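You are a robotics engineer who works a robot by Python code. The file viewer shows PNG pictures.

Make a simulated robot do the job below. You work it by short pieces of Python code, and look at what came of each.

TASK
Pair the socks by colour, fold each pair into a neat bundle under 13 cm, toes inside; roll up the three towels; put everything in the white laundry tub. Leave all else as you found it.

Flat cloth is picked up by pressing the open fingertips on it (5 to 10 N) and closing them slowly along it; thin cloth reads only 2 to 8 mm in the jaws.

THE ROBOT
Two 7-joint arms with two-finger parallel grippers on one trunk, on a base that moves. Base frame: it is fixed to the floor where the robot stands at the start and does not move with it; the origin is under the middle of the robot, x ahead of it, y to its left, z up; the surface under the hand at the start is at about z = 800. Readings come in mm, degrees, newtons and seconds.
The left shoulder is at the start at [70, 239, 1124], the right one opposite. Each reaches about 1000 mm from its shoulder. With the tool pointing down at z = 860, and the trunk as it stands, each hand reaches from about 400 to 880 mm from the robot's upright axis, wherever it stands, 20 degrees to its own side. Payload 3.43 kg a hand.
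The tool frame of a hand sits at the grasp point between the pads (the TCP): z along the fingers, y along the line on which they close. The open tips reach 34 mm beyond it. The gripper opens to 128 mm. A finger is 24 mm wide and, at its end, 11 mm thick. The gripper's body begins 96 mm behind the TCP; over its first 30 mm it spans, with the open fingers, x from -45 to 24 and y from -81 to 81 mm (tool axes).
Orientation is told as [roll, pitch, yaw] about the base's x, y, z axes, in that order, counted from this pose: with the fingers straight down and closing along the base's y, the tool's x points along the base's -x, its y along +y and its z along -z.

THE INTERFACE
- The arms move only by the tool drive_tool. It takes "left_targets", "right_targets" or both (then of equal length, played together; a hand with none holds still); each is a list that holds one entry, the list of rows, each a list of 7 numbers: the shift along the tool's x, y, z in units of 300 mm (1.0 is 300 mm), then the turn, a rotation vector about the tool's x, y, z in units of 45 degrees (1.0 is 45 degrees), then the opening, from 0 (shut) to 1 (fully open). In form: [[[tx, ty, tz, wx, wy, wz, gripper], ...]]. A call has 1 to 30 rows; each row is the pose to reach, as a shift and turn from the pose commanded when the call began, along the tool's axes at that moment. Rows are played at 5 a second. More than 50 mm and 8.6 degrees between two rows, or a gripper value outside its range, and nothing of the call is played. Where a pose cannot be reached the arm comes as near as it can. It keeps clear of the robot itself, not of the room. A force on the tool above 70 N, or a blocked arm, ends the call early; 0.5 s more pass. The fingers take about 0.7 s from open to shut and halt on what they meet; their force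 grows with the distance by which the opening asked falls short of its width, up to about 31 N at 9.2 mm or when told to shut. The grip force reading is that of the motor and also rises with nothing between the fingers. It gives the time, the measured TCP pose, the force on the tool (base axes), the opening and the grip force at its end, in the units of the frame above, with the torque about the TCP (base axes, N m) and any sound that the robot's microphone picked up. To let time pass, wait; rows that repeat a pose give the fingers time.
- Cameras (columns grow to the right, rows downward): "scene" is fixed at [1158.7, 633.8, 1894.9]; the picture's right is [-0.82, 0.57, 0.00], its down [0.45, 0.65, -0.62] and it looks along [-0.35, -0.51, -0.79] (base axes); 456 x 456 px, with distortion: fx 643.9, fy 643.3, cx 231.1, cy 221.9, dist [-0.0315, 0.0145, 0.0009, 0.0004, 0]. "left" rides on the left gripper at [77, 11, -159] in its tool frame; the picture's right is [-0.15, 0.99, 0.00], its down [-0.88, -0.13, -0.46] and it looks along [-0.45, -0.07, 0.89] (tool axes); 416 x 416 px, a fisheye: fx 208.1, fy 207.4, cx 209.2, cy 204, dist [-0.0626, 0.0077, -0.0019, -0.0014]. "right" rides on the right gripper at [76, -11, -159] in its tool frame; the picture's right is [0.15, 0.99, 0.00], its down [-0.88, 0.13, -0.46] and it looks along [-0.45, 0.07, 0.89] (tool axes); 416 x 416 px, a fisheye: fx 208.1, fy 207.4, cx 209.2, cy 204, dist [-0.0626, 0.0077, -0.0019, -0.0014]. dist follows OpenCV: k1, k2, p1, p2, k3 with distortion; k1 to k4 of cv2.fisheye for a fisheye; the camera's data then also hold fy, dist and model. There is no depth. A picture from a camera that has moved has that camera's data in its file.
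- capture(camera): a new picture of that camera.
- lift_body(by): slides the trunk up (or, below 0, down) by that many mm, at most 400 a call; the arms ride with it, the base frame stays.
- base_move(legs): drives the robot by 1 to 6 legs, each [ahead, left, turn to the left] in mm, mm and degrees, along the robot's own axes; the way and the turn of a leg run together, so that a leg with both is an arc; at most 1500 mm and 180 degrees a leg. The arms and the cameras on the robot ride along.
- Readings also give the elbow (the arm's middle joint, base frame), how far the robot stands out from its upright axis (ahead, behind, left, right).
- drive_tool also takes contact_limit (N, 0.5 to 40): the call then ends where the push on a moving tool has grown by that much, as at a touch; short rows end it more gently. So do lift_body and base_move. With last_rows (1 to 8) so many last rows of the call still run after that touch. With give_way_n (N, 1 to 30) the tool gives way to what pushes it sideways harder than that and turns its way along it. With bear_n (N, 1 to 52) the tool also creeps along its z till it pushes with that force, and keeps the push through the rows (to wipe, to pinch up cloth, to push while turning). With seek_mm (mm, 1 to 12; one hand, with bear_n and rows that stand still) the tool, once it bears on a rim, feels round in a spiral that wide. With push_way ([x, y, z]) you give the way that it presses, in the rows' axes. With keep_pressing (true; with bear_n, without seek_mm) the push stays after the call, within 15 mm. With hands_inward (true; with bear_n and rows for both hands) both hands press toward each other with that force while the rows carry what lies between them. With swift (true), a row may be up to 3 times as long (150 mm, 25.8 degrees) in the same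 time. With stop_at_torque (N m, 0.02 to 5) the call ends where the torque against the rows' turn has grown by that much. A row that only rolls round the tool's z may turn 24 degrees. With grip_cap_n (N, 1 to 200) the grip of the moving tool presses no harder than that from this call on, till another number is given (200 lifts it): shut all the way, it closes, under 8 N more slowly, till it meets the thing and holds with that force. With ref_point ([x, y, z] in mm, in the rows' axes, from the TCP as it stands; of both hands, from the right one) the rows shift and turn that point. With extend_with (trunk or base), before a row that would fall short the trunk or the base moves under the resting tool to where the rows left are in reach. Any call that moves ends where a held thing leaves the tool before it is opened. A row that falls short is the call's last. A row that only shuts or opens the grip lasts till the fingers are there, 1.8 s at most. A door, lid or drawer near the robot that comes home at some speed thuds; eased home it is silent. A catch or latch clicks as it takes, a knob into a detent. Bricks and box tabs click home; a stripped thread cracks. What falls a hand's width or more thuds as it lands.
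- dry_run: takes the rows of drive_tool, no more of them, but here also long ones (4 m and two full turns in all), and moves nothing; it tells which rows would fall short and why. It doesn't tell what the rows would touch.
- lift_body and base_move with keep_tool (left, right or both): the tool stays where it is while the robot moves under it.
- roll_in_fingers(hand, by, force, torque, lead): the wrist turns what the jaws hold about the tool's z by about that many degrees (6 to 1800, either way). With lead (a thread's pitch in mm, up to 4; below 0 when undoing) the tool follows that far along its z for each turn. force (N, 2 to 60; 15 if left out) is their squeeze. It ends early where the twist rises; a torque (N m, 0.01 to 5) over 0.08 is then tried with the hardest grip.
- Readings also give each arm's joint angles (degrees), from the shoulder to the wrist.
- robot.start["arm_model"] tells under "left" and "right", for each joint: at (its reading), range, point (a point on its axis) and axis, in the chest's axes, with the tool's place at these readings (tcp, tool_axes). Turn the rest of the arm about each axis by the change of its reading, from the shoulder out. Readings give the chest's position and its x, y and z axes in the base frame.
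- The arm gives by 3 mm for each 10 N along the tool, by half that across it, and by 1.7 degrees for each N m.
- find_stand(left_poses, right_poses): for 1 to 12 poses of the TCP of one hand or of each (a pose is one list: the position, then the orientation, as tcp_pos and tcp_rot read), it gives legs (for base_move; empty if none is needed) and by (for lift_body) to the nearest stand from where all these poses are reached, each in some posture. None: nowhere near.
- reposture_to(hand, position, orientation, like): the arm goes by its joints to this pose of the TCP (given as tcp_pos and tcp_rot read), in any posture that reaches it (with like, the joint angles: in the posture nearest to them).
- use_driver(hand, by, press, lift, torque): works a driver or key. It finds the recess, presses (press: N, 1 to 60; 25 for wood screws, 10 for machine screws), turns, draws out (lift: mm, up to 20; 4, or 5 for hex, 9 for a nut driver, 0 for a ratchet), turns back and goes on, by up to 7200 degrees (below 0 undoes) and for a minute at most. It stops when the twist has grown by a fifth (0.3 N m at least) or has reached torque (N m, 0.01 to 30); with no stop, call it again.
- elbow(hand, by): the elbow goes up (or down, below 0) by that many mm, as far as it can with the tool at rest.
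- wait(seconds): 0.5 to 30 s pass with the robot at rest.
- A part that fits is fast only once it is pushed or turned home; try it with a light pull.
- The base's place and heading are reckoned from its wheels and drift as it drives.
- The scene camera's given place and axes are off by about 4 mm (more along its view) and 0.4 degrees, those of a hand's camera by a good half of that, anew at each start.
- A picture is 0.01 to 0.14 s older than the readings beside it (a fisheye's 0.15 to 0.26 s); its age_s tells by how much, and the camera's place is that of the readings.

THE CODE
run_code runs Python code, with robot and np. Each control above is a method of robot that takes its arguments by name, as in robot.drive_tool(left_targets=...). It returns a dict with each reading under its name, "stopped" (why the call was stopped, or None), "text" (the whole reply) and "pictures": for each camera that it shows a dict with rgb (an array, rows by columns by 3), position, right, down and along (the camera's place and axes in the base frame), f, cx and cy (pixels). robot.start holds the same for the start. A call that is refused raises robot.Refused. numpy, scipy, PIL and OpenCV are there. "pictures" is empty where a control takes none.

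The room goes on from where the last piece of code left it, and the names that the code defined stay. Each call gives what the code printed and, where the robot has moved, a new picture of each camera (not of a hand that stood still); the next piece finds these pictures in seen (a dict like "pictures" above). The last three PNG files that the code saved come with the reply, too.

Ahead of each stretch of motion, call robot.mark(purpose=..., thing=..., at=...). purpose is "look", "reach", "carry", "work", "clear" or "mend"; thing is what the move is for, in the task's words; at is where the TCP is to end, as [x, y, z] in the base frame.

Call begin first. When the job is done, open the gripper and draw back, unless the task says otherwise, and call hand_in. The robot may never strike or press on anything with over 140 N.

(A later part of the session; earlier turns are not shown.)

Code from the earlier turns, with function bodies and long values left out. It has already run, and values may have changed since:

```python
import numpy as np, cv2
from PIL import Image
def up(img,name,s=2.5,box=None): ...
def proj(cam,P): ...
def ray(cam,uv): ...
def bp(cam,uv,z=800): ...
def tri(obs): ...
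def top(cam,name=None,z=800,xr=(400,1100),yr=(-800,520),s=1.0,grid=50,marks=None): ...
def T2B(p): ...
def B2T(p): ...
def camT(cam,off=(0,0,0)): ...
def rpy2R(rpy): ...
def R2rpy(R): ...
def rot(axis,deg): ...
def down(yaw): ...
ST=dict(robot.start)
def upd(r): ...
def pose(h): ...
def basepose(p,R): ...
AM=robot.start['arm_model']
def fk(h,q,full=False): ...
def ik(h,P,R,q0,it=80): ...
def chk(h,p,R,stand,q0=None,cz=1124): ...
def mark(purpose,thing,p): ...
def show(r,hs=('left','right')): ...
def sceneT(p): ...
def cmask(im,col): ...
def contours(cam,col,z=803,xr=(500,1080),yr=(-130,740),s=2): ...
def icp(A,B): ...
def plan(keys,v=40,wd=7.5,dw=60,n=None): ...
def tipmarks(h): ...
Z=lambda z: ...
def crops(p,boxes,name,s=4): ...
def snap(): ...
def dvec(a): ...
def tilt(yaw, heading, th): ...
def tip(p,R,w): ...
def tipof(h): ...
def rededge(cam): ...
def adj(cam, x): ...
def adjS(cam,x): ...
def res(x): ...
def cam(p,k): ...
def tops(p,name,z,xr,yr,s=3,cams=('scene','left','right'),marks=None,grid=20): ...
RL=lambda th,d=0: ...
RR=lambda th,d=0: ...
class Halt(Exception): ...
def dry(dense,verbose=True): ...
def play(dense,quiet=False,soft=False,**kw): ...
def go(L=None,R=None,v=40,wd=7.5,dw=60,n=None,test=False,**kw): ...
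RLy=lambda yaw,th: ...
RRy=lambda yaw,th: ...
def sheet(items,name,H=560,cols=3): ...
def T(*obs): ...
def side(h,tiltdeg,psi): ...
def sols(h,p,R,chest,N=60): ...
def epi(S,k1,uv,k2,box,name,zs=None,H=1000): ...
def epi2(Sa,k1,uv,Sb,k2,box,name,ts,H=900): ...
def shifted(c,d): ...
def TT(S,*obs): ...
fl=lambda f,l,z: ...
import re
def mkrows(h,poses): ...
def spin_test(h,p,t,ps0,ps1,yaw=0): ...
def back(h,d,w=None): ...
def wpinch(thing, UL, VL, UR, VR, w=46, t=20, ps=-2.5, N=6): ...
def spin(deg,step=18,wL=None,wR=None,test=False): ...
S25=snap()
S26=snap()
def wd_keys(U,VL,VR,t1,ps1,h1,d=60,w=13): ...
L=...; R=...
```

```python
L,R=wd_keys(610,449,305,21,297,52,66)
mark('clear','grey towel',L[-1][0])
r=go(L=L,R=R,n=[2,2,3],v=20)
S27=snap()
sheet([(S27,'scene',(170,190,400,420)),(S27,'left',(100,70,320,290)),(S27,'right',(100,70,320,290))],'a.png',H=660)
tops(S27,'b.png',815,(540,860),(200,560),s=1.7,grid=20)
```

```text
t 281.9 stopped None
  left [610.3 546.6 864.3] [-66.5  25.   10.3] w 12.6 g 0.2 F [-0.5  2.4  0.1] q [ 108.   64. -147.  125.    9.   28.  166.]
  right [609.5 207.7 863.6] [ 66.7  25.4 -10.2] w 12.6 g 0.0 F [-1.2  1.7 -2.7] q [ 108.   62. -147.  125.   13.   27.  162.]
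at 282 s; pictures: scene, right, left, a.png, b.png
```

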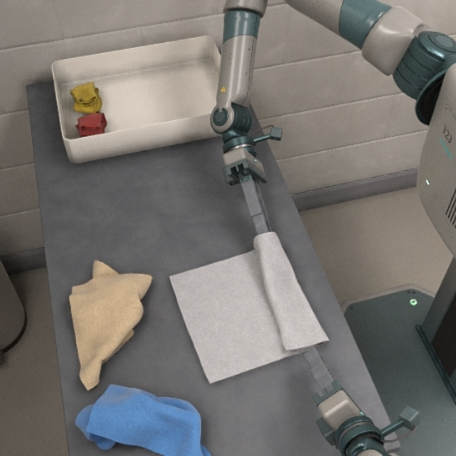

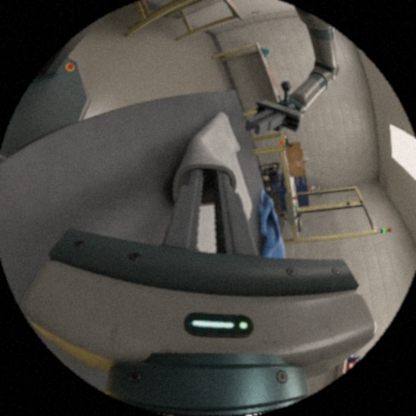

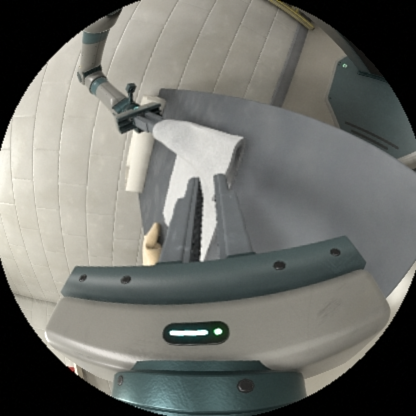

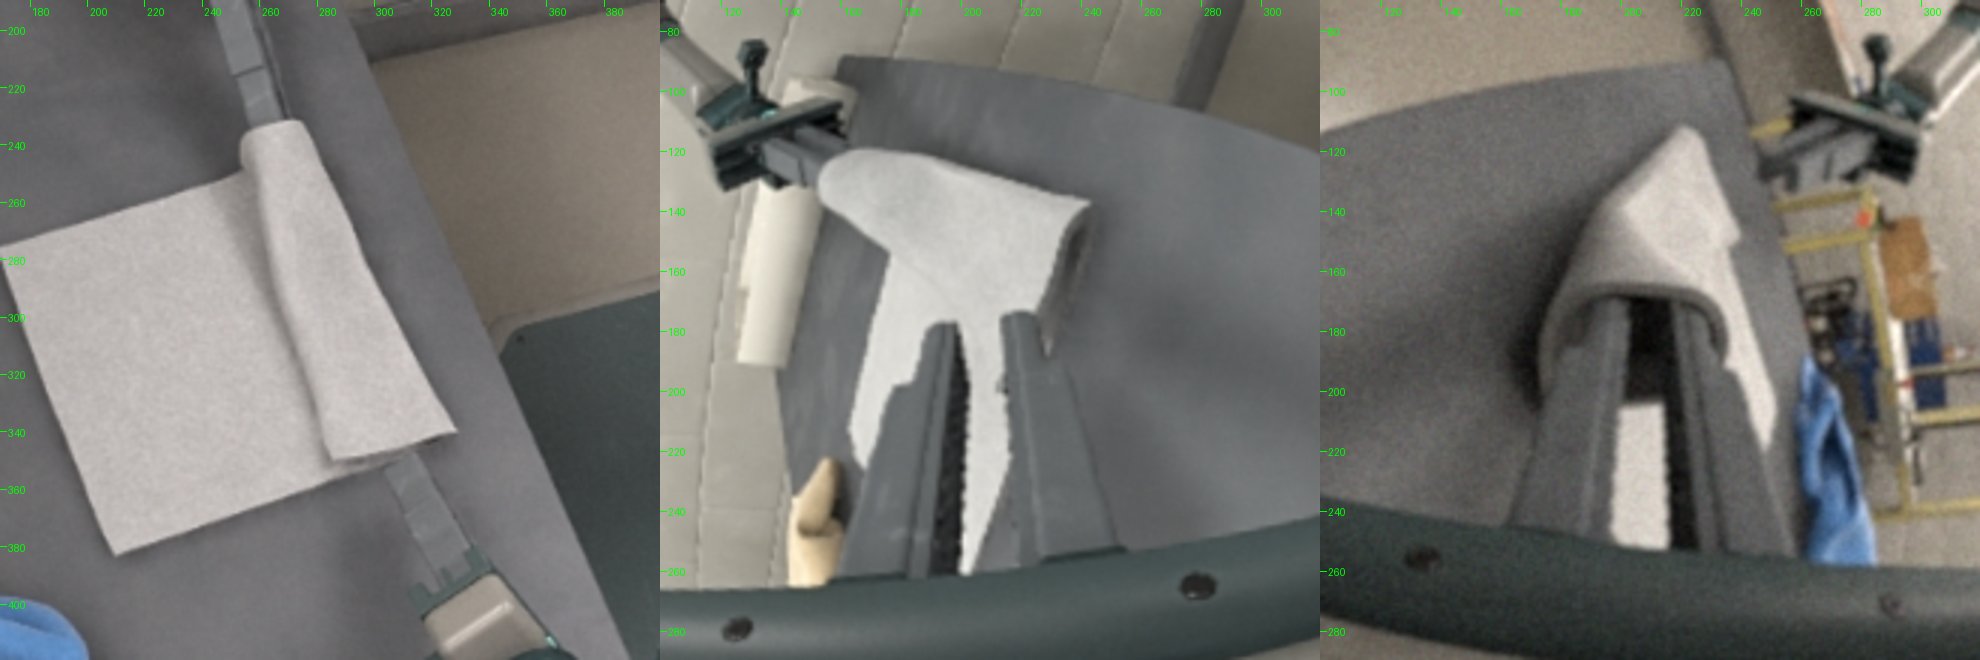

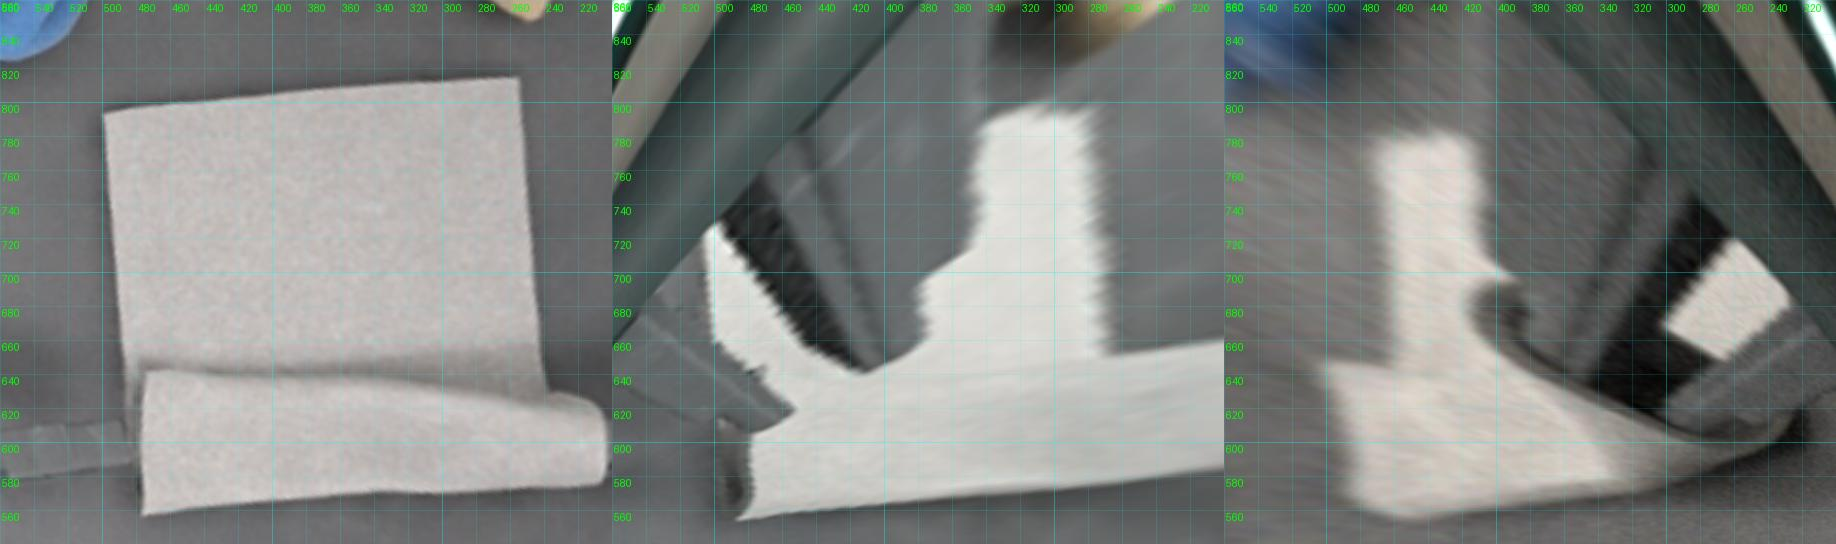

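```python
m=AM['left']
P=np.array(m['point']);A=np.array(m['axis'])
print('chest T',B2T(ST['chest position']))
sh=P[1]; wc=P[5]
# elbow geometry
for q4 in(60,90,120,130,140,144):
    q=np.array(m['at']);q[3]=q4; p,R,pts,axs=fk('left',q,True); print(q4,round(np.linalg.norm(pts[5]-pts[1])),end=' | ')
print()
# singular poses: q6=0 ; sample q1..q4
from scipy.optimize import least_squares
CH=B2T(ST['chest position'])
def sing(U,V,z,cz,x0=(95,55,-125,125)):
    def f(x):
        p,R=fk('left',np.r_[x,0,0,0]); t=p+34*R[:,2]+np.array([CH[0],CH[1],cz])
        d=R[:,2]; return np.r_[t-np.array([U,V,z]),3*d[0],3*d[2]]
    rg=np.array(m['range'])[:4]
    r=least_squares(f,x0,bounds=(rg[:,0]+3,rg[:,1]-3))
    p,R,pts,axs=fk('left',np.r_[r.x,0,0,0],True); d=R[:,2]
    return np.round(r.x),round(np.degrees(np.arccos(-d[1]))),'tilt',round(np.degrees(np.arcsin(-d[2]))),'yaw',round(np.degrees(np.arctan2(d[0],-d[1]))),'elb',np.round(pts[3]+[CH[0],CH[1],cz]),round(np.linalg.norm(r.fun[:3]))
for cz in(1124,1020,920):
    for U in(520,560,600,660):
        for z in(830,900):
            print(cz,U,z,*sing(U,450,z,cz))
```

```text
chest T [ 190.47687266  370.71735997 1123.6       ]
60 697 | 90 591 | 120 446 | 130 391 | 140 334 | 144 311 | 
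1124 520 830 [ 26.  70. -75. 141.] 20 tilt 12 yaw 17 elb [ 339. 1003.  971.] 13
1124 520 900 [ 20.  65. -64. 141.] 20 tilt 5 yaw 19 elb [340. 987. 938.] 58
1124 560 830 [ 46.  71. -90. 139.] 21 tilt 15 yaw 16 elb [ 380. 1003. 1004.] 0
1124 560 900 [ 30.  68. -68. 141.] 20 tilt 6 yaw 19 elb [358. 997. 970.] 29
1124 600 830 [ 49.  68. -90. 136.] 23 tilt 15 yaw 18 elb [ 398.  996. 1003.] 0
1124 600 900 [ 57.  71. -90. 141.] 21 tilt 11 yaw 18 elb [ 395. 1006. 1034.] 0
1124 660 830 [ 54.  65. -90. 129.] 25 tilt 15 yaw 21 elb [ 426.  984. 1000.] 0
1124 660 900 [ 61.  68. -90. 134.] 23 tilt 11 yaw 21 elb [ 424.  994. 1031.] 0
1020 520 830 [ 23.  63. -62. 141.] 19 tilt 1 yaw 19 elb [354. 980. 827.] 77
1020 520 900 [ 32.  60. -61. 141.] 18 tilt -5 yaw 18 elb [396. 967. 828.] 108
1020 560 830 [ 30.  67. -65. 141.] 20 tilt 3 yaw 20 elb [367. 991. 857.] 47
1020 560 900 [ 37.  64. -62. 141.] 19 tilt -3 yaw 19 elb [398. 981. 858.] 75
1020 600 830 [ 43.  70. -74. 141.] 20 tilt 6 yaw 20 elb [ 383. 1002.  900.] 15
1020 600 900 [ 44.  67. -66. 141.] 20 tilt -1 yaw 20 elb [400. 993. 890.] 41
1020 660 830 [ 65.  69. -90. 136.] 23 tilt 9 yaw 21 elb [423. 998. 942.] 0
1020 660 900 [ 73.  71. -90. 139.] 21 tilt 6 yaw 20 elb [ 420. 1004.  971.] 0
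920 520 830 [ 37.  59. -61. 141.] 18 tilt -7 yaw 17 elb [417. 962. 736.] 118
920 520 900 [ 51.  57. -61. 141.] 18 tilt -12 yaw 13 elb [465. 955. 775.] 130
920 560 830 [ 41.  63. -62. 141.] 19 tilt -5 yaw 18 elb [414. 978. 765.] 84
920 560 900 [ 53.  62. -62. 141.] 19 tilt -10 yaw 16 elb [449. 973. 797.] 95
920 600 830 [ 47.  66. -65. 141.] 20 tilt -3 yaw 20 elb [411. 990. 796.] 49
920 600 900 [ 57.  65. -63. 141.] 20 tilt -8 yaw 18 elb [436. 987. 821.] 59
920 660 830 [ 77.  71. -90. 140.] 21 tilt 4 yaw 20 elb [ 420. 1005.  884.] 0
920 660 900 [ 79.  71. -83. 141.] 20 tilt -1 yaw 20 elb [ 421. 1005.  895.] 4
at 282 s; pictures: none, as the robot has not moved
```

```python
R=[tip((609,203,850),side('right',21,290),13)]
mark('mend','grey towel',R[0][0])
L=[tip((610,515,852),side('left',21,290),13)]
go(L=L,R=R,v=14,quiet=True)
S28=snap()
sheet([(S28,'scene',(170,190,400,420)),(S28,'left',(100,70,320,290)),(S28,'right',(100,70,320,290))],'a.png',H=660)
```

```text
at 283 s; pictures: scene, right, left, a.png
```

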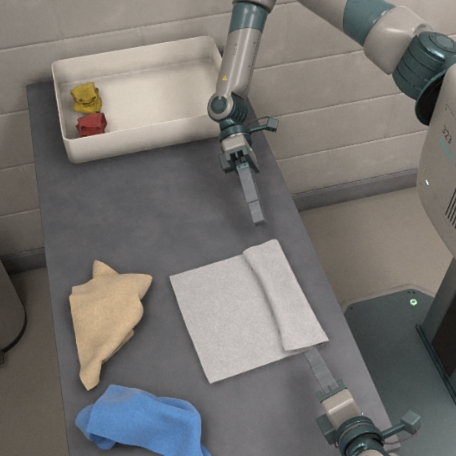

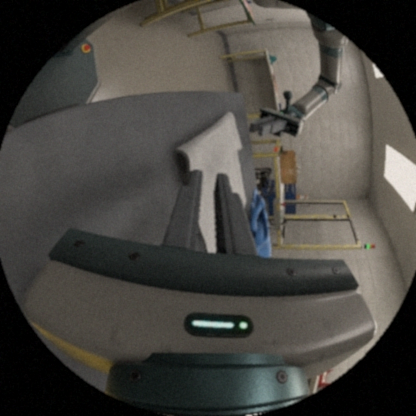

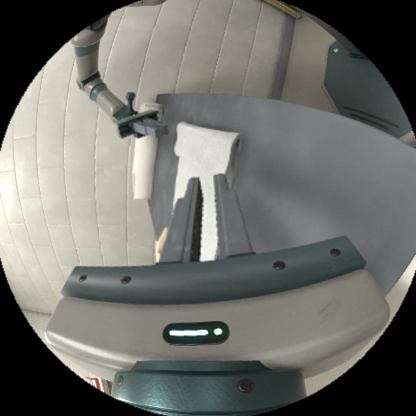

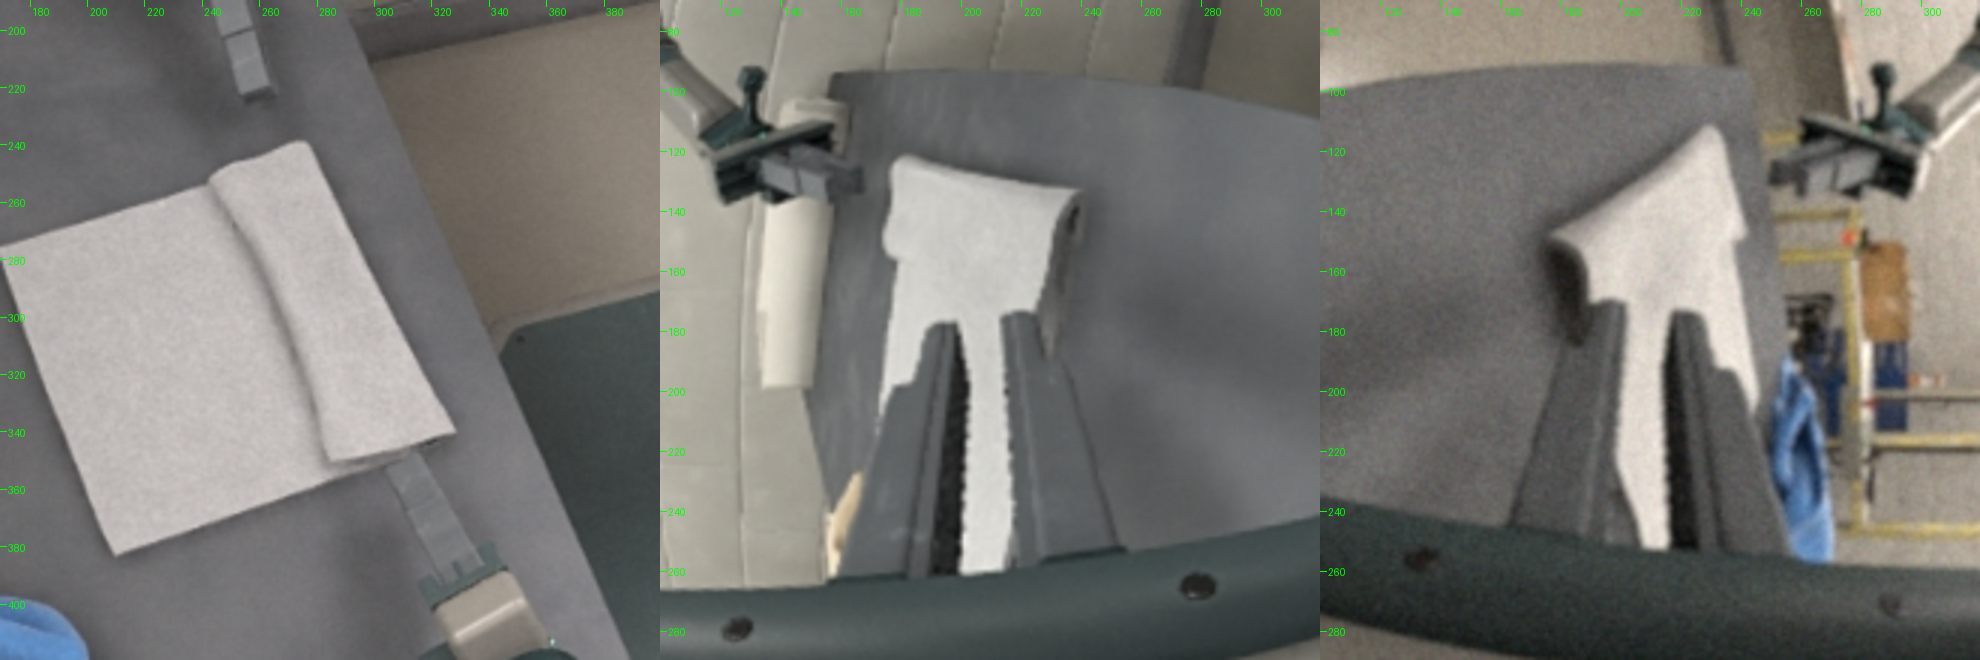

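```python
r=spin(-110,step=22,wL=46,wR=46)
S29=snap()
def rot180(S,k):
    return np.clip(S[k]['rgb'][::-1,::-1]*(1.5 if k=='right' else 1.15),0,255).astype(np.uint8)
I=np.hstack([rot180(S29,k)[150:340,90:330] for k in('left','right')])
Image.fromarray(I).resize((I.shape[1]*4,I.shape[0]*4),Image.BICUBIC).save('a.png')
tops(S29,'b.png',803,(520,860),(200,560),s=1.7,grid=20,cams=('scene',))
```

```text
t 284.9 stopped None
  left [609.8 546.1 864.8] [  0.3 -68.9 -90.1] w 45.6 g 0.0 F [-0.7  2.5  0. ] q [  80.   72. -110.  125.  -26.   30.   83.]
  right [608.8 170.9 862.7] [ -1.4 -69.1  91.3] w 45.8 g 0.0 F [-0.7  1.4 -2.3] q [  82.   75. -112.  123.  -22.   34.   78.]
{'left_elbow': array([ 412., 1009., 1085.]), 'right_elbow': array([ 396., -274., 1091.])}
at 285 s; pictures: scene, right, left, a.png, b.png
```

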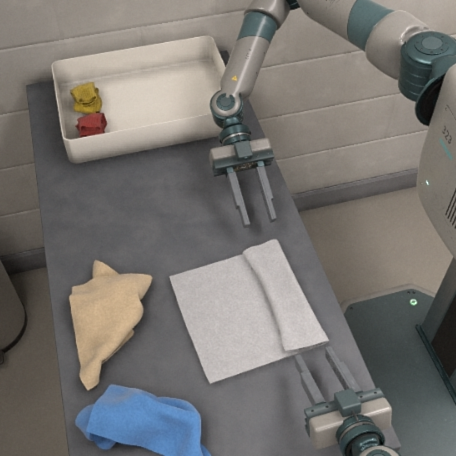

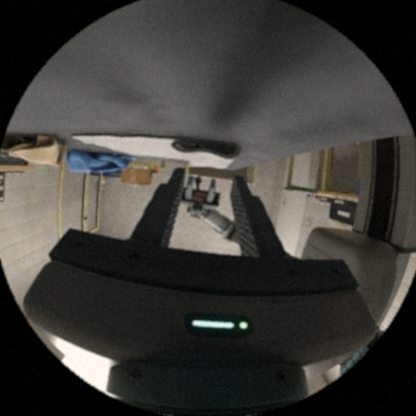

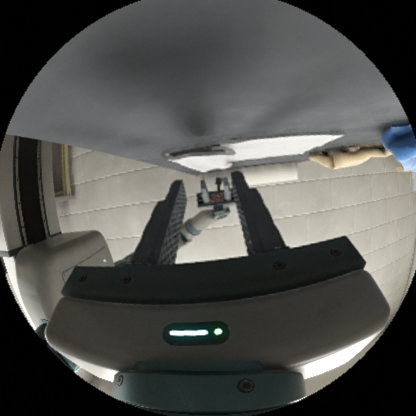

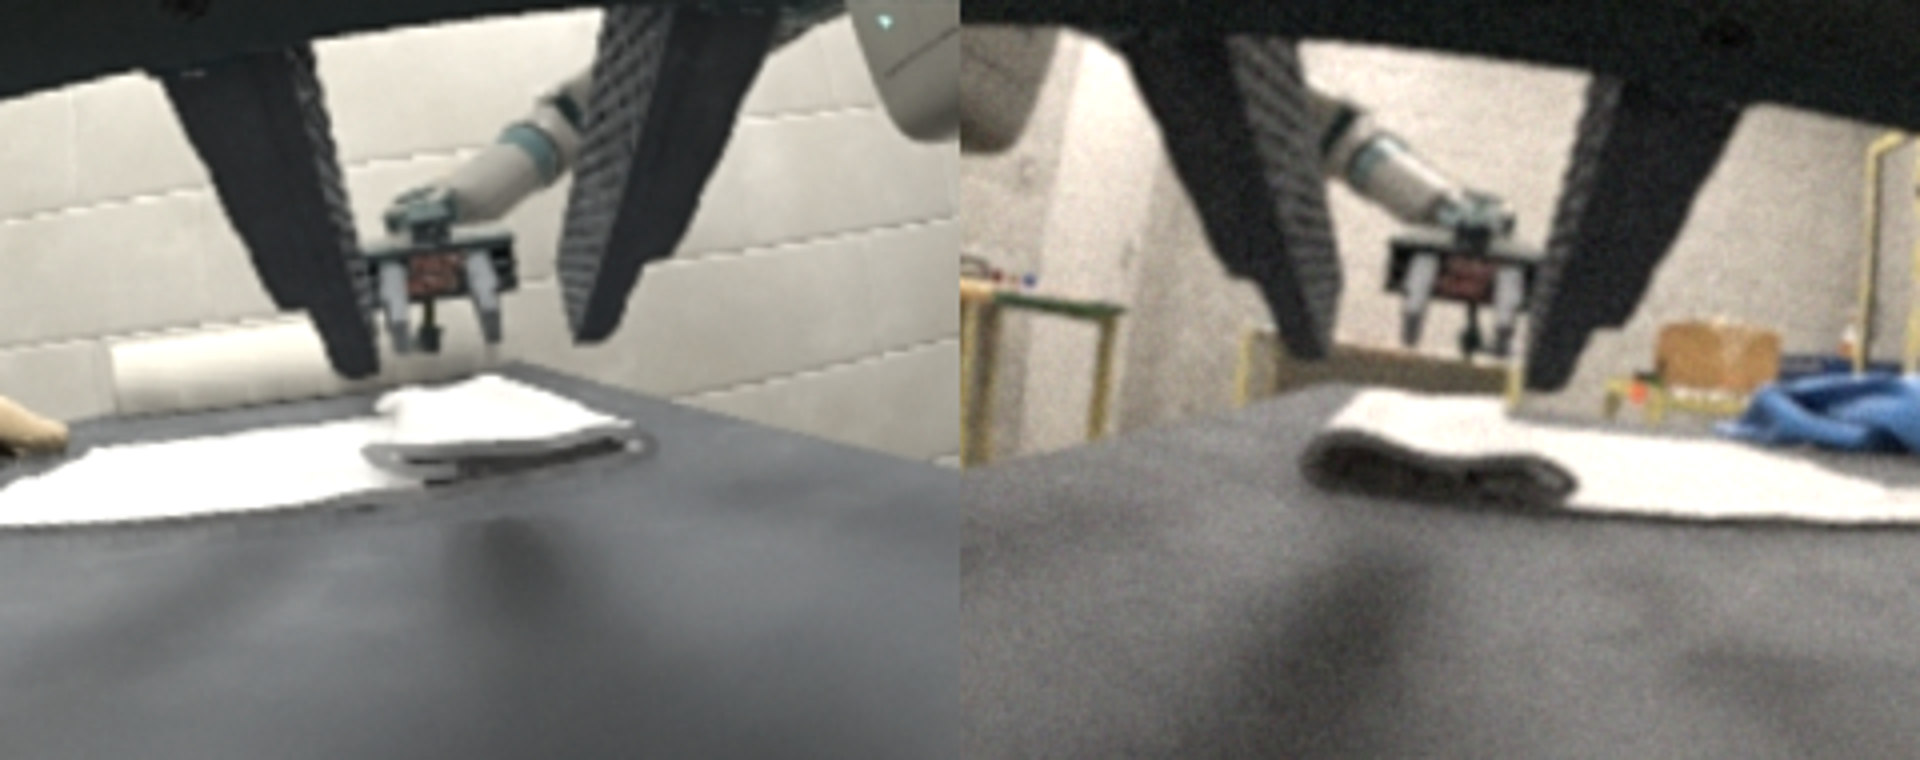

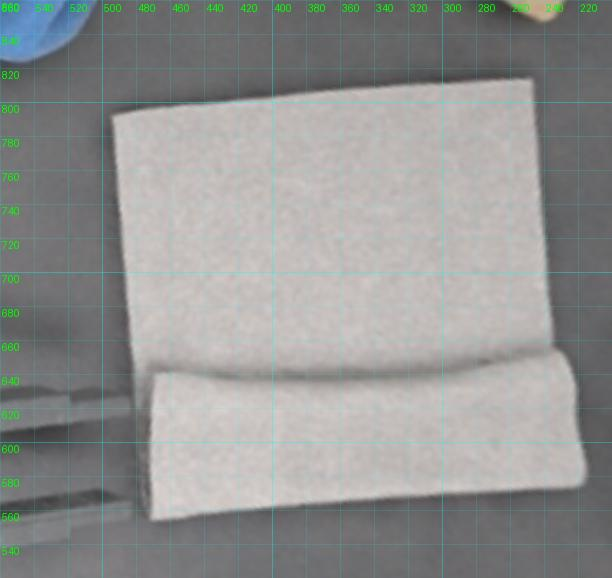

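```python
def sidey(h,t,ps,yaw=0):
    return rot('z',(1 if h=='left' else -1)*yaw)@side(h,t,ps)
def path_test(h,keys,step=12):
    # keys: (tip,tilt,psi,yaw)
    dense=[];info=[]
    for a,b in zip(keys[:-1],keys[1:]):
        n=max(1,int(np.ceil(max(abs(b[2]-a[2])/step,np.linalg.norm(np.subtract(b[0],a[0]))/40))))
        for f in np.arange(1,n+1)/n:
            p=np.array(a[0])*(1-f)+np.array(b[0])*f; t,ps,y=[a[i]*(1-f)+b[i]*f for i in(1,2,3)]
            dense.append(tip(p,sidey(h,t,ps,y),13)); info.append((np.round(p).tolist(),round(t),round(ps),round(y)))
    assert len(dense)<=30,len(dense)
    t=robot.dry_run(**{h+'_targets':[mkrows(h,dense)]})['text']
    m=re.search(r'rows? (\d+)',t)
    print(h,keys[-1],'OK' if 'every row' in t else ('fails at',info[int(m.group(1))-1],re.search(r'\((.*?);',t).group(1) if '(' in t else t[:100]))
for U in(610,680):
  for t,y in[(20,0),(20,10),(20,20),(28,10),(28,20),(15,30)]:
    path_test('left',[((610,515,852),21,180,0),((U,455,905),5,290,0),((U,450,830),t,320,y),((U,450,830),t,450,y)],step=14)
```

```text
left ((610, 450, 830), 20, 450, 0) ('fails at', ([610.0, 450.0, 830.0], 20, 346, 0), 'row 13: joint 3, 7 at its end (1 is at the shoulder)')
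left ((610, 450, 830), 20, 450, 10) ('fails at', ([610.0, 450.0, 830.0], 20, 372, 10), 'row 15: joint 3, 7 at its end (1 is at the shoulder)')
left ((610, 450, 830), 20, 450, 20) ('fails at', ([610.0, 450.0, 830.0], 20, 411, 20), "row 18: the arm would meet the robot's body")
left ((610, 450, 830), 28, 450, 10) ('fails at', ([610.0, 450.0, 830.0], 28, 385, 10), 'row 16: joint 7 at its end (1 is at the shoulder)')
left ((610, 450, 830), 28, 450, 20) ('fails at', ([610.0, 450.0, 830.0], 28, 398, 20), 'row 17: joint 4, 6, 7 at its end (1 is at the shoulder)')
left ((610, 450, 830), 15, 450, 30) ('fails at', ([610.0, 450.0, 830.0], 15, 411, 30), "row 18: the arm would meet the robot's body")
left ((680, 450, 830), 20, 450, 0) ('fails at', ([680.0, 450.0, 830.0], 20, 333, 0), 'row 12: joint 3, 7 at its end (1 is at the shoulder)')
left ((680, 450, 830), 20, 450, 10) ('fails at', ([680.0, 450.0, 830.0], 20, 359, 10), 'row 14: joint 3, 7 at its end (1 is at the shoulder)')
left ((680, 450, 830), 20, 450, 20) ('fails at', ([680.0, 450.0, 830.0], 20, 411, 20), 'row 18: joint 6, 7 at its end (1 is at the shoulder)')
left ((680, 450, 830), 28, 450, 10) ('fails at', ([680.0, 450.0, 830.0], 28, 359, 10), 'row 14: joint 3, 7 at its end (1 is at the shoulder)')
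left ((680, 450, 830), 28, 450, 20) ('fails at', ([680.0, 450.0, 830.0], 28, 411, 20), 'row 18: joint 6, 7 at its end (1 is at the shoulder)')
left ((680, 450, 830), 15, 450, 30) OK
at 285 s; pictures: scene
```

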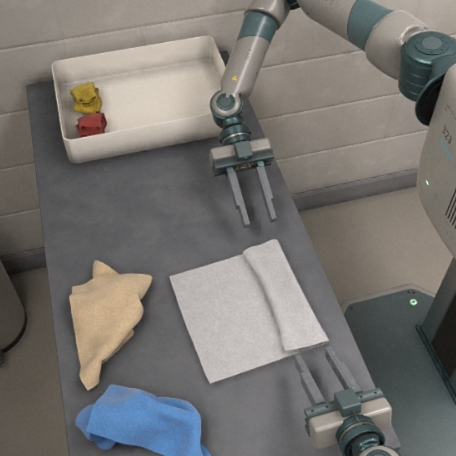

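```python
def wpinch2(thing,spec,sgn,w=46,t=22,N=6,purpose='reach',pre=None):
    # spec[h]=(U,V,yaw) of the inner finger's inner face; sgn=+1: outer finger lies toward +U
    K={};K2={}
    for h,(U,V,y) in spec.items():
        Rh=sidey(h,t,2.5*sgn,y); d=sgn*dvec(y if h=='left' else -y); P=np.array([U,V,817.])
        K[h]=[tip(P+d*w/2+Z(26),Rh,w),tip(P+d*w/2,Rh,w)]
        K2[h]=[tip(P+d*w/2,Rh,w),tip(P+d*8,Rh,16)]
    mark(purpose,thing,K['left'][-1][0]); go(L=K['left'],R=K['right'],v=[40,13],quiet=True)
    c,s=np.cos(np.radians(t)),np.sin(np.radians(t))
    go(L=K2['left'],R=K2['right'],n=[4,5],bear_n=N,push_way=[-c,0,s],quiet=True)
    return go(L=[(None,None,0)],R=[(None,None,0)],n=[1])
mark('mend','grey towel',(780,483,830))
r=spin(-180,step=22)
assert B2T(ST['right_elbow'])[2]>985
r=wpinch2('grey towel',{'left':(761,449,14),'right':(776,290,-4)},+1,t=24,purpose='mend')
S30=snap()
sheet([(S30,'scene',(120,220,280,400)),(S30,'left',(120,90,300,270)),(S30,'right',(120,90,300,270))],'a.png',H=660)
```

```text
t 287.4 stopped None
  left [609.9 546.8 864.8] [-0.1 68.9 90. ] w 45.6 g 0.0 F [-0.7  2.7 -0.1] q [ 47.  72. -70. 125. -44.  38. -80.]
  right [608.8 171.2 862.5] [  0.6  69.1 -89.6] w 45.8 g 0.1 F [-1.1  1.1 -1.8] q [ 52.  75. -76. 123. -37.  39. -88.]
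{'left_elbow': array([ 382., 1009., 1024.]), 'right_elbow': array([ 372., -275., 1043.])}
t 293.7 stopped None
  left [760.4 480.5 827.5] [  5.2  66.2 109.7] w 7.2 g 18.3 F [-1.3  1.6  7.1] q [ 59.  55. -81. 110. -60.  24. -55.]
  right [785.7 259.4 827.1] [ -5.6  66.3 -92.3] w 5.6 g 21.1 F [-1.3  1.9  6.6] q [ 62.  48. -78.  92. -42.  50. -79.]
at 294 s; pictures: scene, right, left, a.png
```

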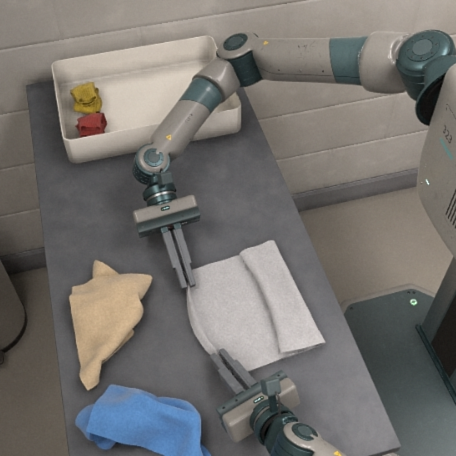

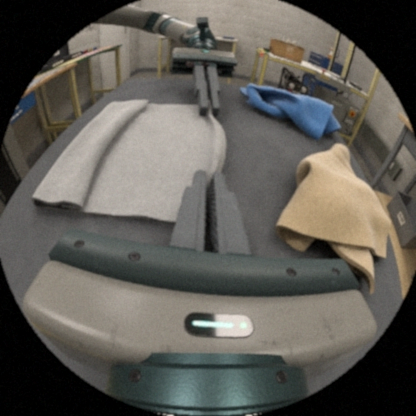

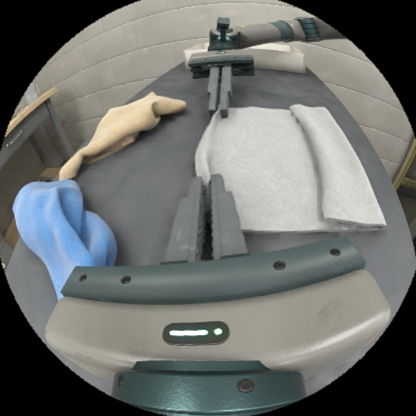

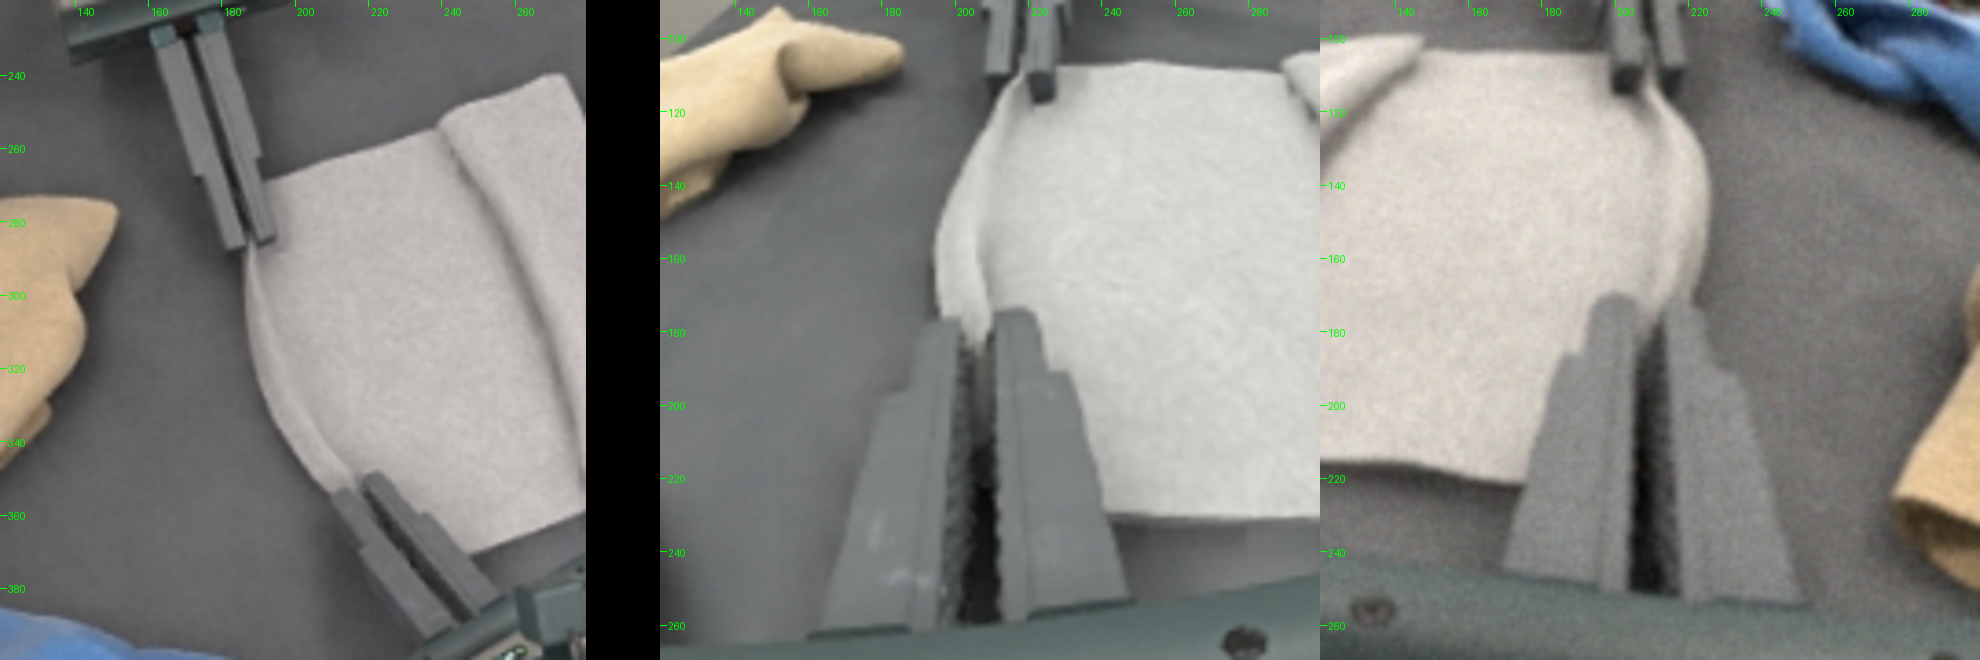

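```python
L=[tip((772,453,870),sidey('left',18,2,9),0),tip((790,459,1085),side('left',3,0),0)]
R=[tip((784,291,870),sidey('right',18,2,-3),0),tip((790,291,1085),side('right',3,0),0)]
mark('mend','grey towel',L[-1][0])
r=go(L=L,R=R,v=[25,38])
spin(290,test=True)
S31=snap()
sheet([(S31,'scene',(100,150,340,420)),(S31,'left',(60,60,360,360)),(S31,'right',(60,60,360,360))],'a.png',H=660)
```

```text
t 296.1 stopped None
  left [ 792.1  492.5 1085.1] [ 6.7 86.6 97. ] w 4.8 g 31.2 F [-1.3  3.4 -1.7] q [ 65.  51. -56. 101. -32.  50. -66.]
  right [ 790.5  259.5 1083.2] [ -3.4  86.2 -93. ] w 4.0 g 30.6 F [-1.9  0.9 -1.8] q [ 70.  52. -65. 101. -26.  48. -70.]
every row is in reach
at 297 s; pictures: scene, right, left, a.png
```

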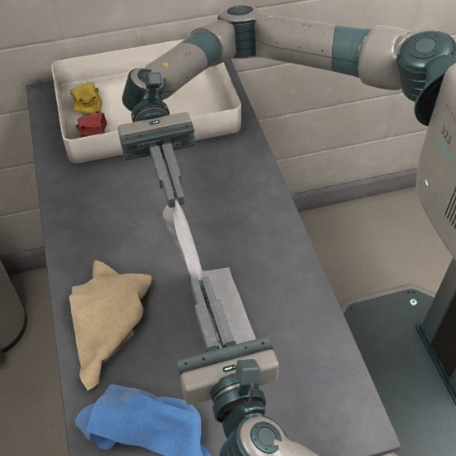

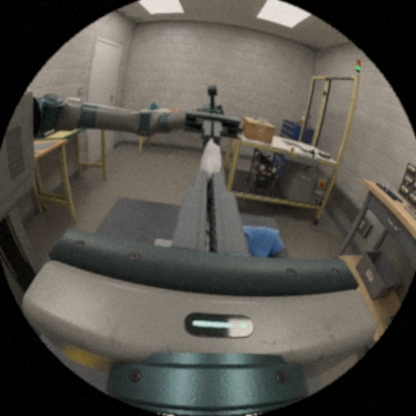

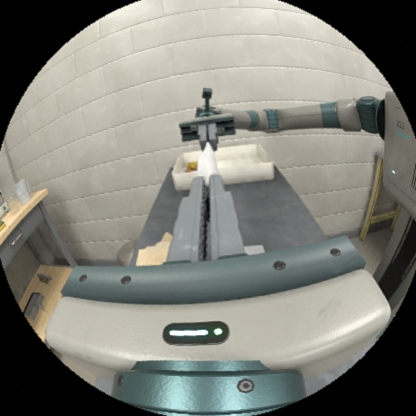

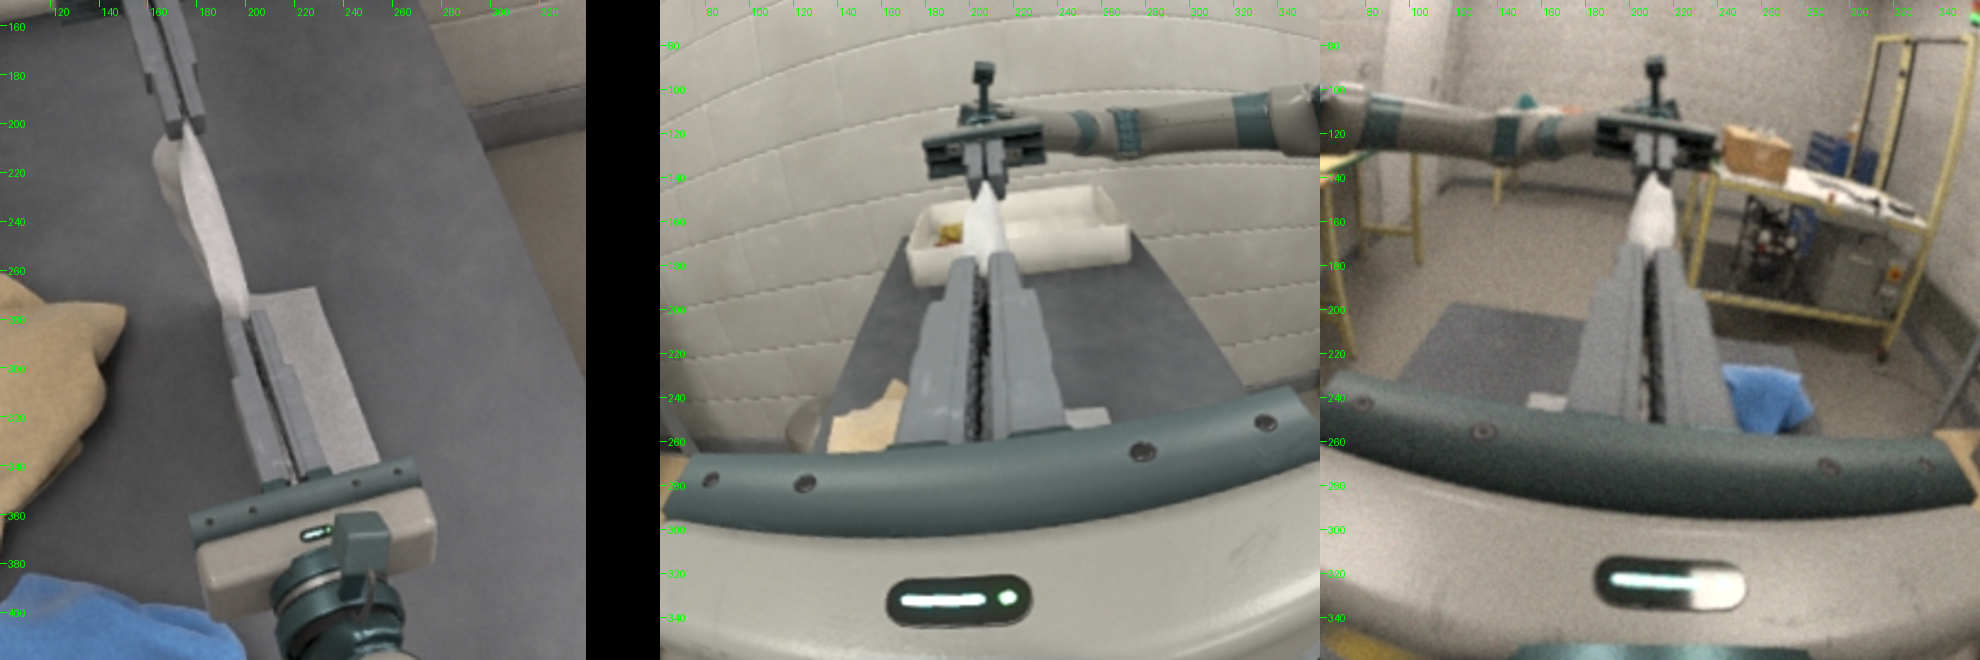

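```python
mark('work','grey towel',pose('left')[0])
r=spin(290,step=20)
S32=snap()
sheet([(S32,'scene',(100,150,340,420)),(S32,'left',(0,0,416,416)),(S32,'right',(0,0,416,416))],'a.png',H=660)
```

```text
t 301.2 stopped None
  left [ 792.   491.7 1084.5] [-86.3  20.2   1.4] w 4.4 g 31.3 F [-0.3  3.6 -0.9] q [ 116.   48. -133.  101.   31.   50.  170.]
  right [ 790.6  259.9 1083.6] [86.  20.  -1.2] w 4.0 g 31.2 F [-2.6  1.3 -2.5] q [ 119.   45. -138.  101.   36.   51.  166.]
{'left_elbow': array([ 539.,  914., 1236.]), 'right_elbow': array([ 547., -158., 1254.])}
at 303 s; pictures: scene, right, left, a.png
```

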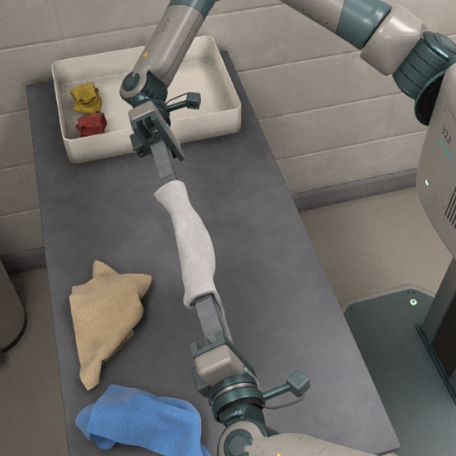

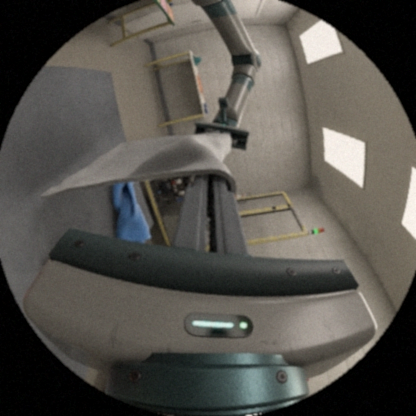

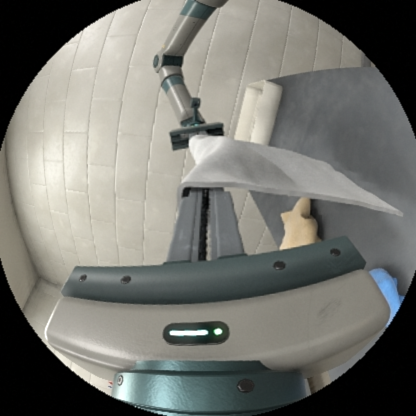

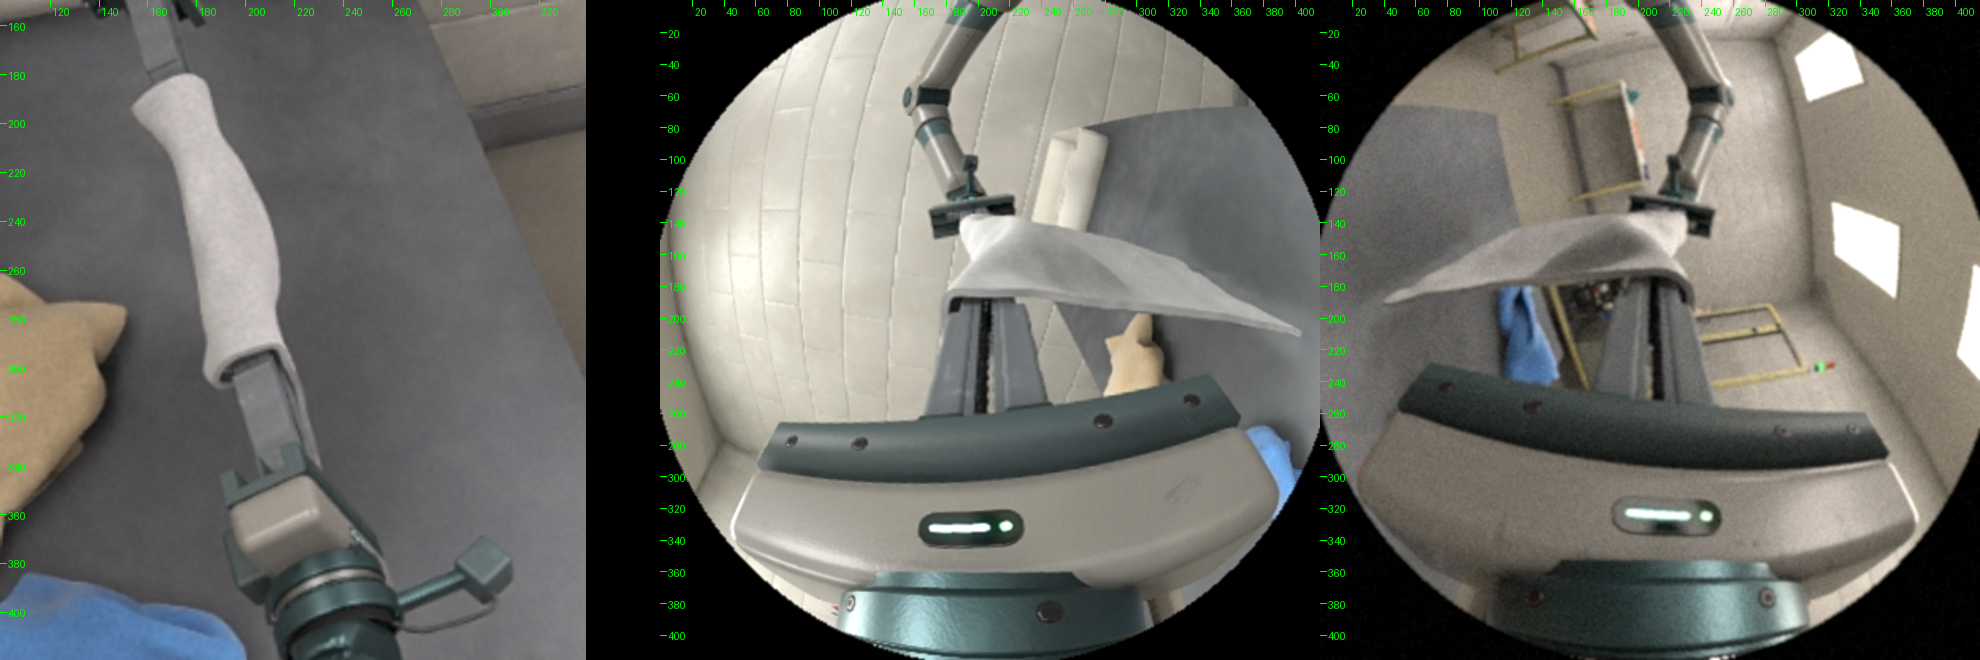

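```python
def onV(S,k,uv,V):
    c=cam(S,k); d=ray(c,uv)[0]; return np.round(c['position']+d*(V-c['position'][1])/d[1])
print(onV(S32,'left',(402,210),497),onV(S32,'right',(42,191),253))
def both(U,Vc,half,h,t,ps,y,w,dU=0):
    return tip((U+dU,Vc+half,800+h),sidey('left',t,ps,y),w),tip((U-dU,Vc-half,800+h),sidey('right',t,ps,y),w)
def keys2(lst): return dict(L=[a for a,b in lst],R=[b for a,b in lst])
for U,y,ps in[(610,13,355),(610,16,358),(630,16,355)]:
    K=[both(825,375,84,262,3,287,0,0),both(U+95,375,83,115,10,310,y*.6,0),both(U+25,375,81,45,18,ps-14,y,0),both(U,375,81,21,20,ps,y,0)]
    Wd=[both(U,375,81,21,20,ps,y,12),both(U-60*np.sin(np.radians(y)),375,81+60,21,20,ps-3,y,12),both(U-70*np.sin(np.radians(y)),375,81+70,50,21,ps-20,y-4,12)]
    print(U,y,ps); go(**keys2(K+Wd),v=30,test=True)
```

```text
[750. 497. 792.] [744. 253. 901.]
610 13 355
19 rows; left hand would fall short: row 16, 17, 18, 19 (row 16: joint 3, 7 at its end (1 is at the shoulder); short by 8.0 mm and 0.0 degrees; another posture of the arm reaches the last pose; with extend_with the robot looks for a place from which the rows are in reach)
right hand would fall short: row 17, 18, 19 (row 17: joint 3, 7 at its end (1 is at the shoulder); short by 12.0 mm and 4.0 degrees; another posture of the arm reaches the last pose; with extend_with the robot looks for a place from which the rows are in reach)
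610 16 358
20 rows; every row is in reach
630 16 355
19 rows; left hand would fall short: row 17, 18, 19 (row 17: joint 3, 7 at its end (1 is at the shoulder); short by 7.0 mm and 2.0 degrees; another posture of the arm reaches the last pose; with extend_with the robot looks for a place from which the rows are in reach)
at 304 s; pictures: scene
```

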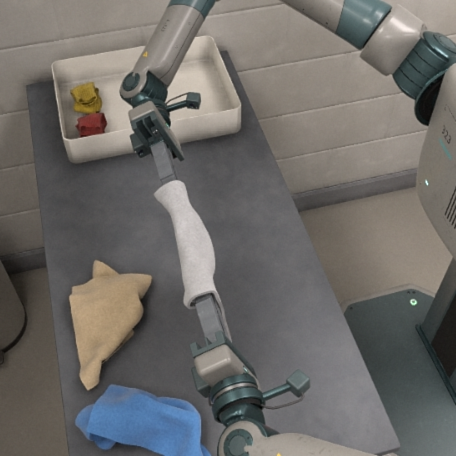

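```python
S33=snap()
crops(S33,[('left',(290,140,416,260)),('right',(0,130,126,250)),('scene',(180,280,300,400))],'a.png',5)
print(cam(S33,'left')['position'],cam(S33,'right')['position'])
for V in(490,500,510,520): print(onV(S33,'left',(402,210),V),onV(S33,'right',(42,191),V-242))
```

```text
[ 715.15669762  645.11131977 1107.86521433] [ 719.53251969  108.01279248 1108.98329731]
[752. 490. 777.] [744. 248. 908.]
[750. 500. 798.] [745. 258. 894.]
[747. 510. 820.] [747. 268. 879.]
[745. 520. 841.] [749. 278. 865.]
at 304 s; pictures: a.png
```

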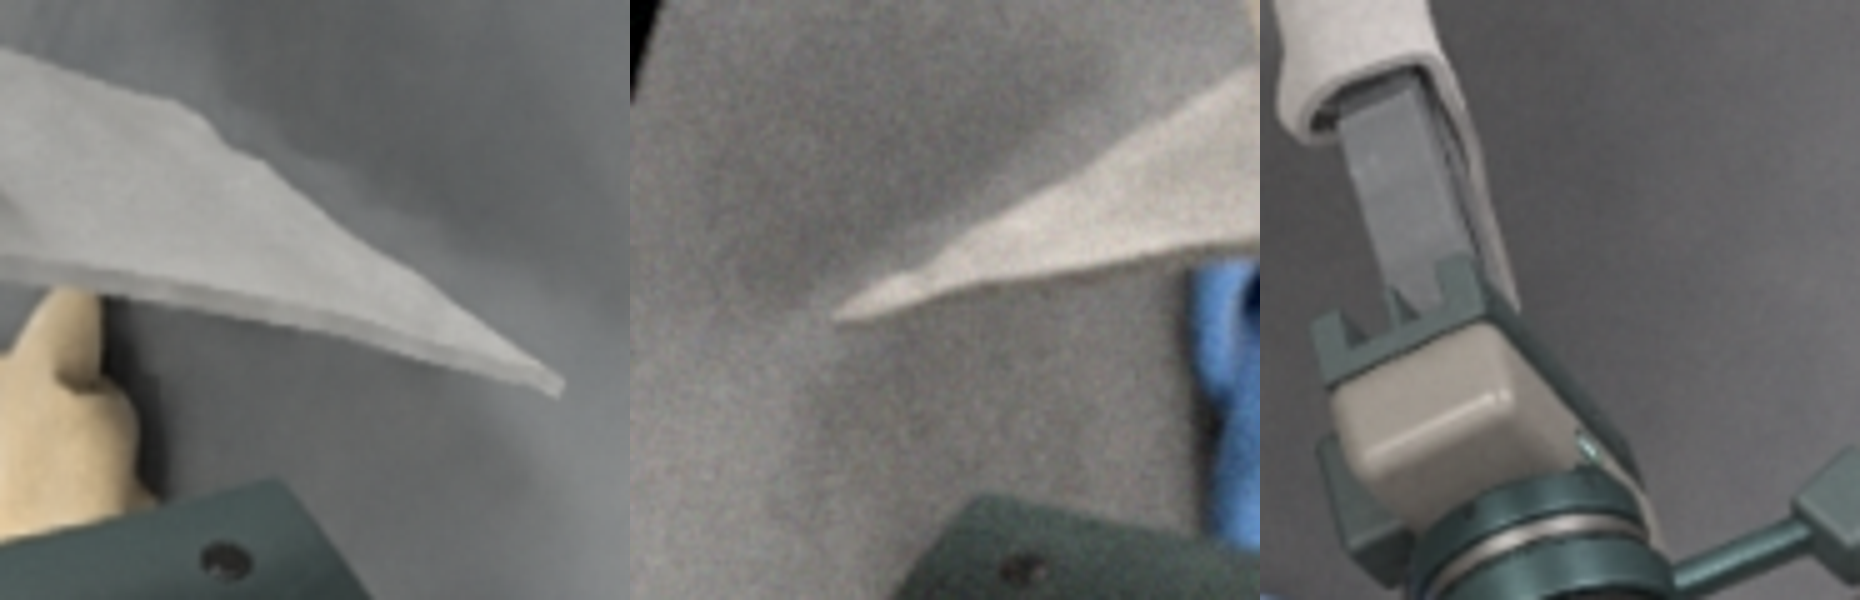

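```python
print(T((S33,'left',(326,160)),(S33,'right',(42,193))))
sheet([(S33,'left',(170,100,416,260)),(S33,'right',(0,90,246,250))],'a.png',H=980,cols=2)
for V in(500,510,520,530):
    p=onV(S33,'left',(402,217),V); print(p,np.round(proj(cam(S33,'right'),p)))
```

```text
(array([752., 299., 832.]), array([3.1, 3.1]))
[760. 500. 785.] [ 88. 162.]
[757. 510. 807.] [ 97. 157.]
[754. 520. 829.] [105. 153.]
[751. 530. 852.] [115. 148.]
at 304 s; pictures: a.png
```

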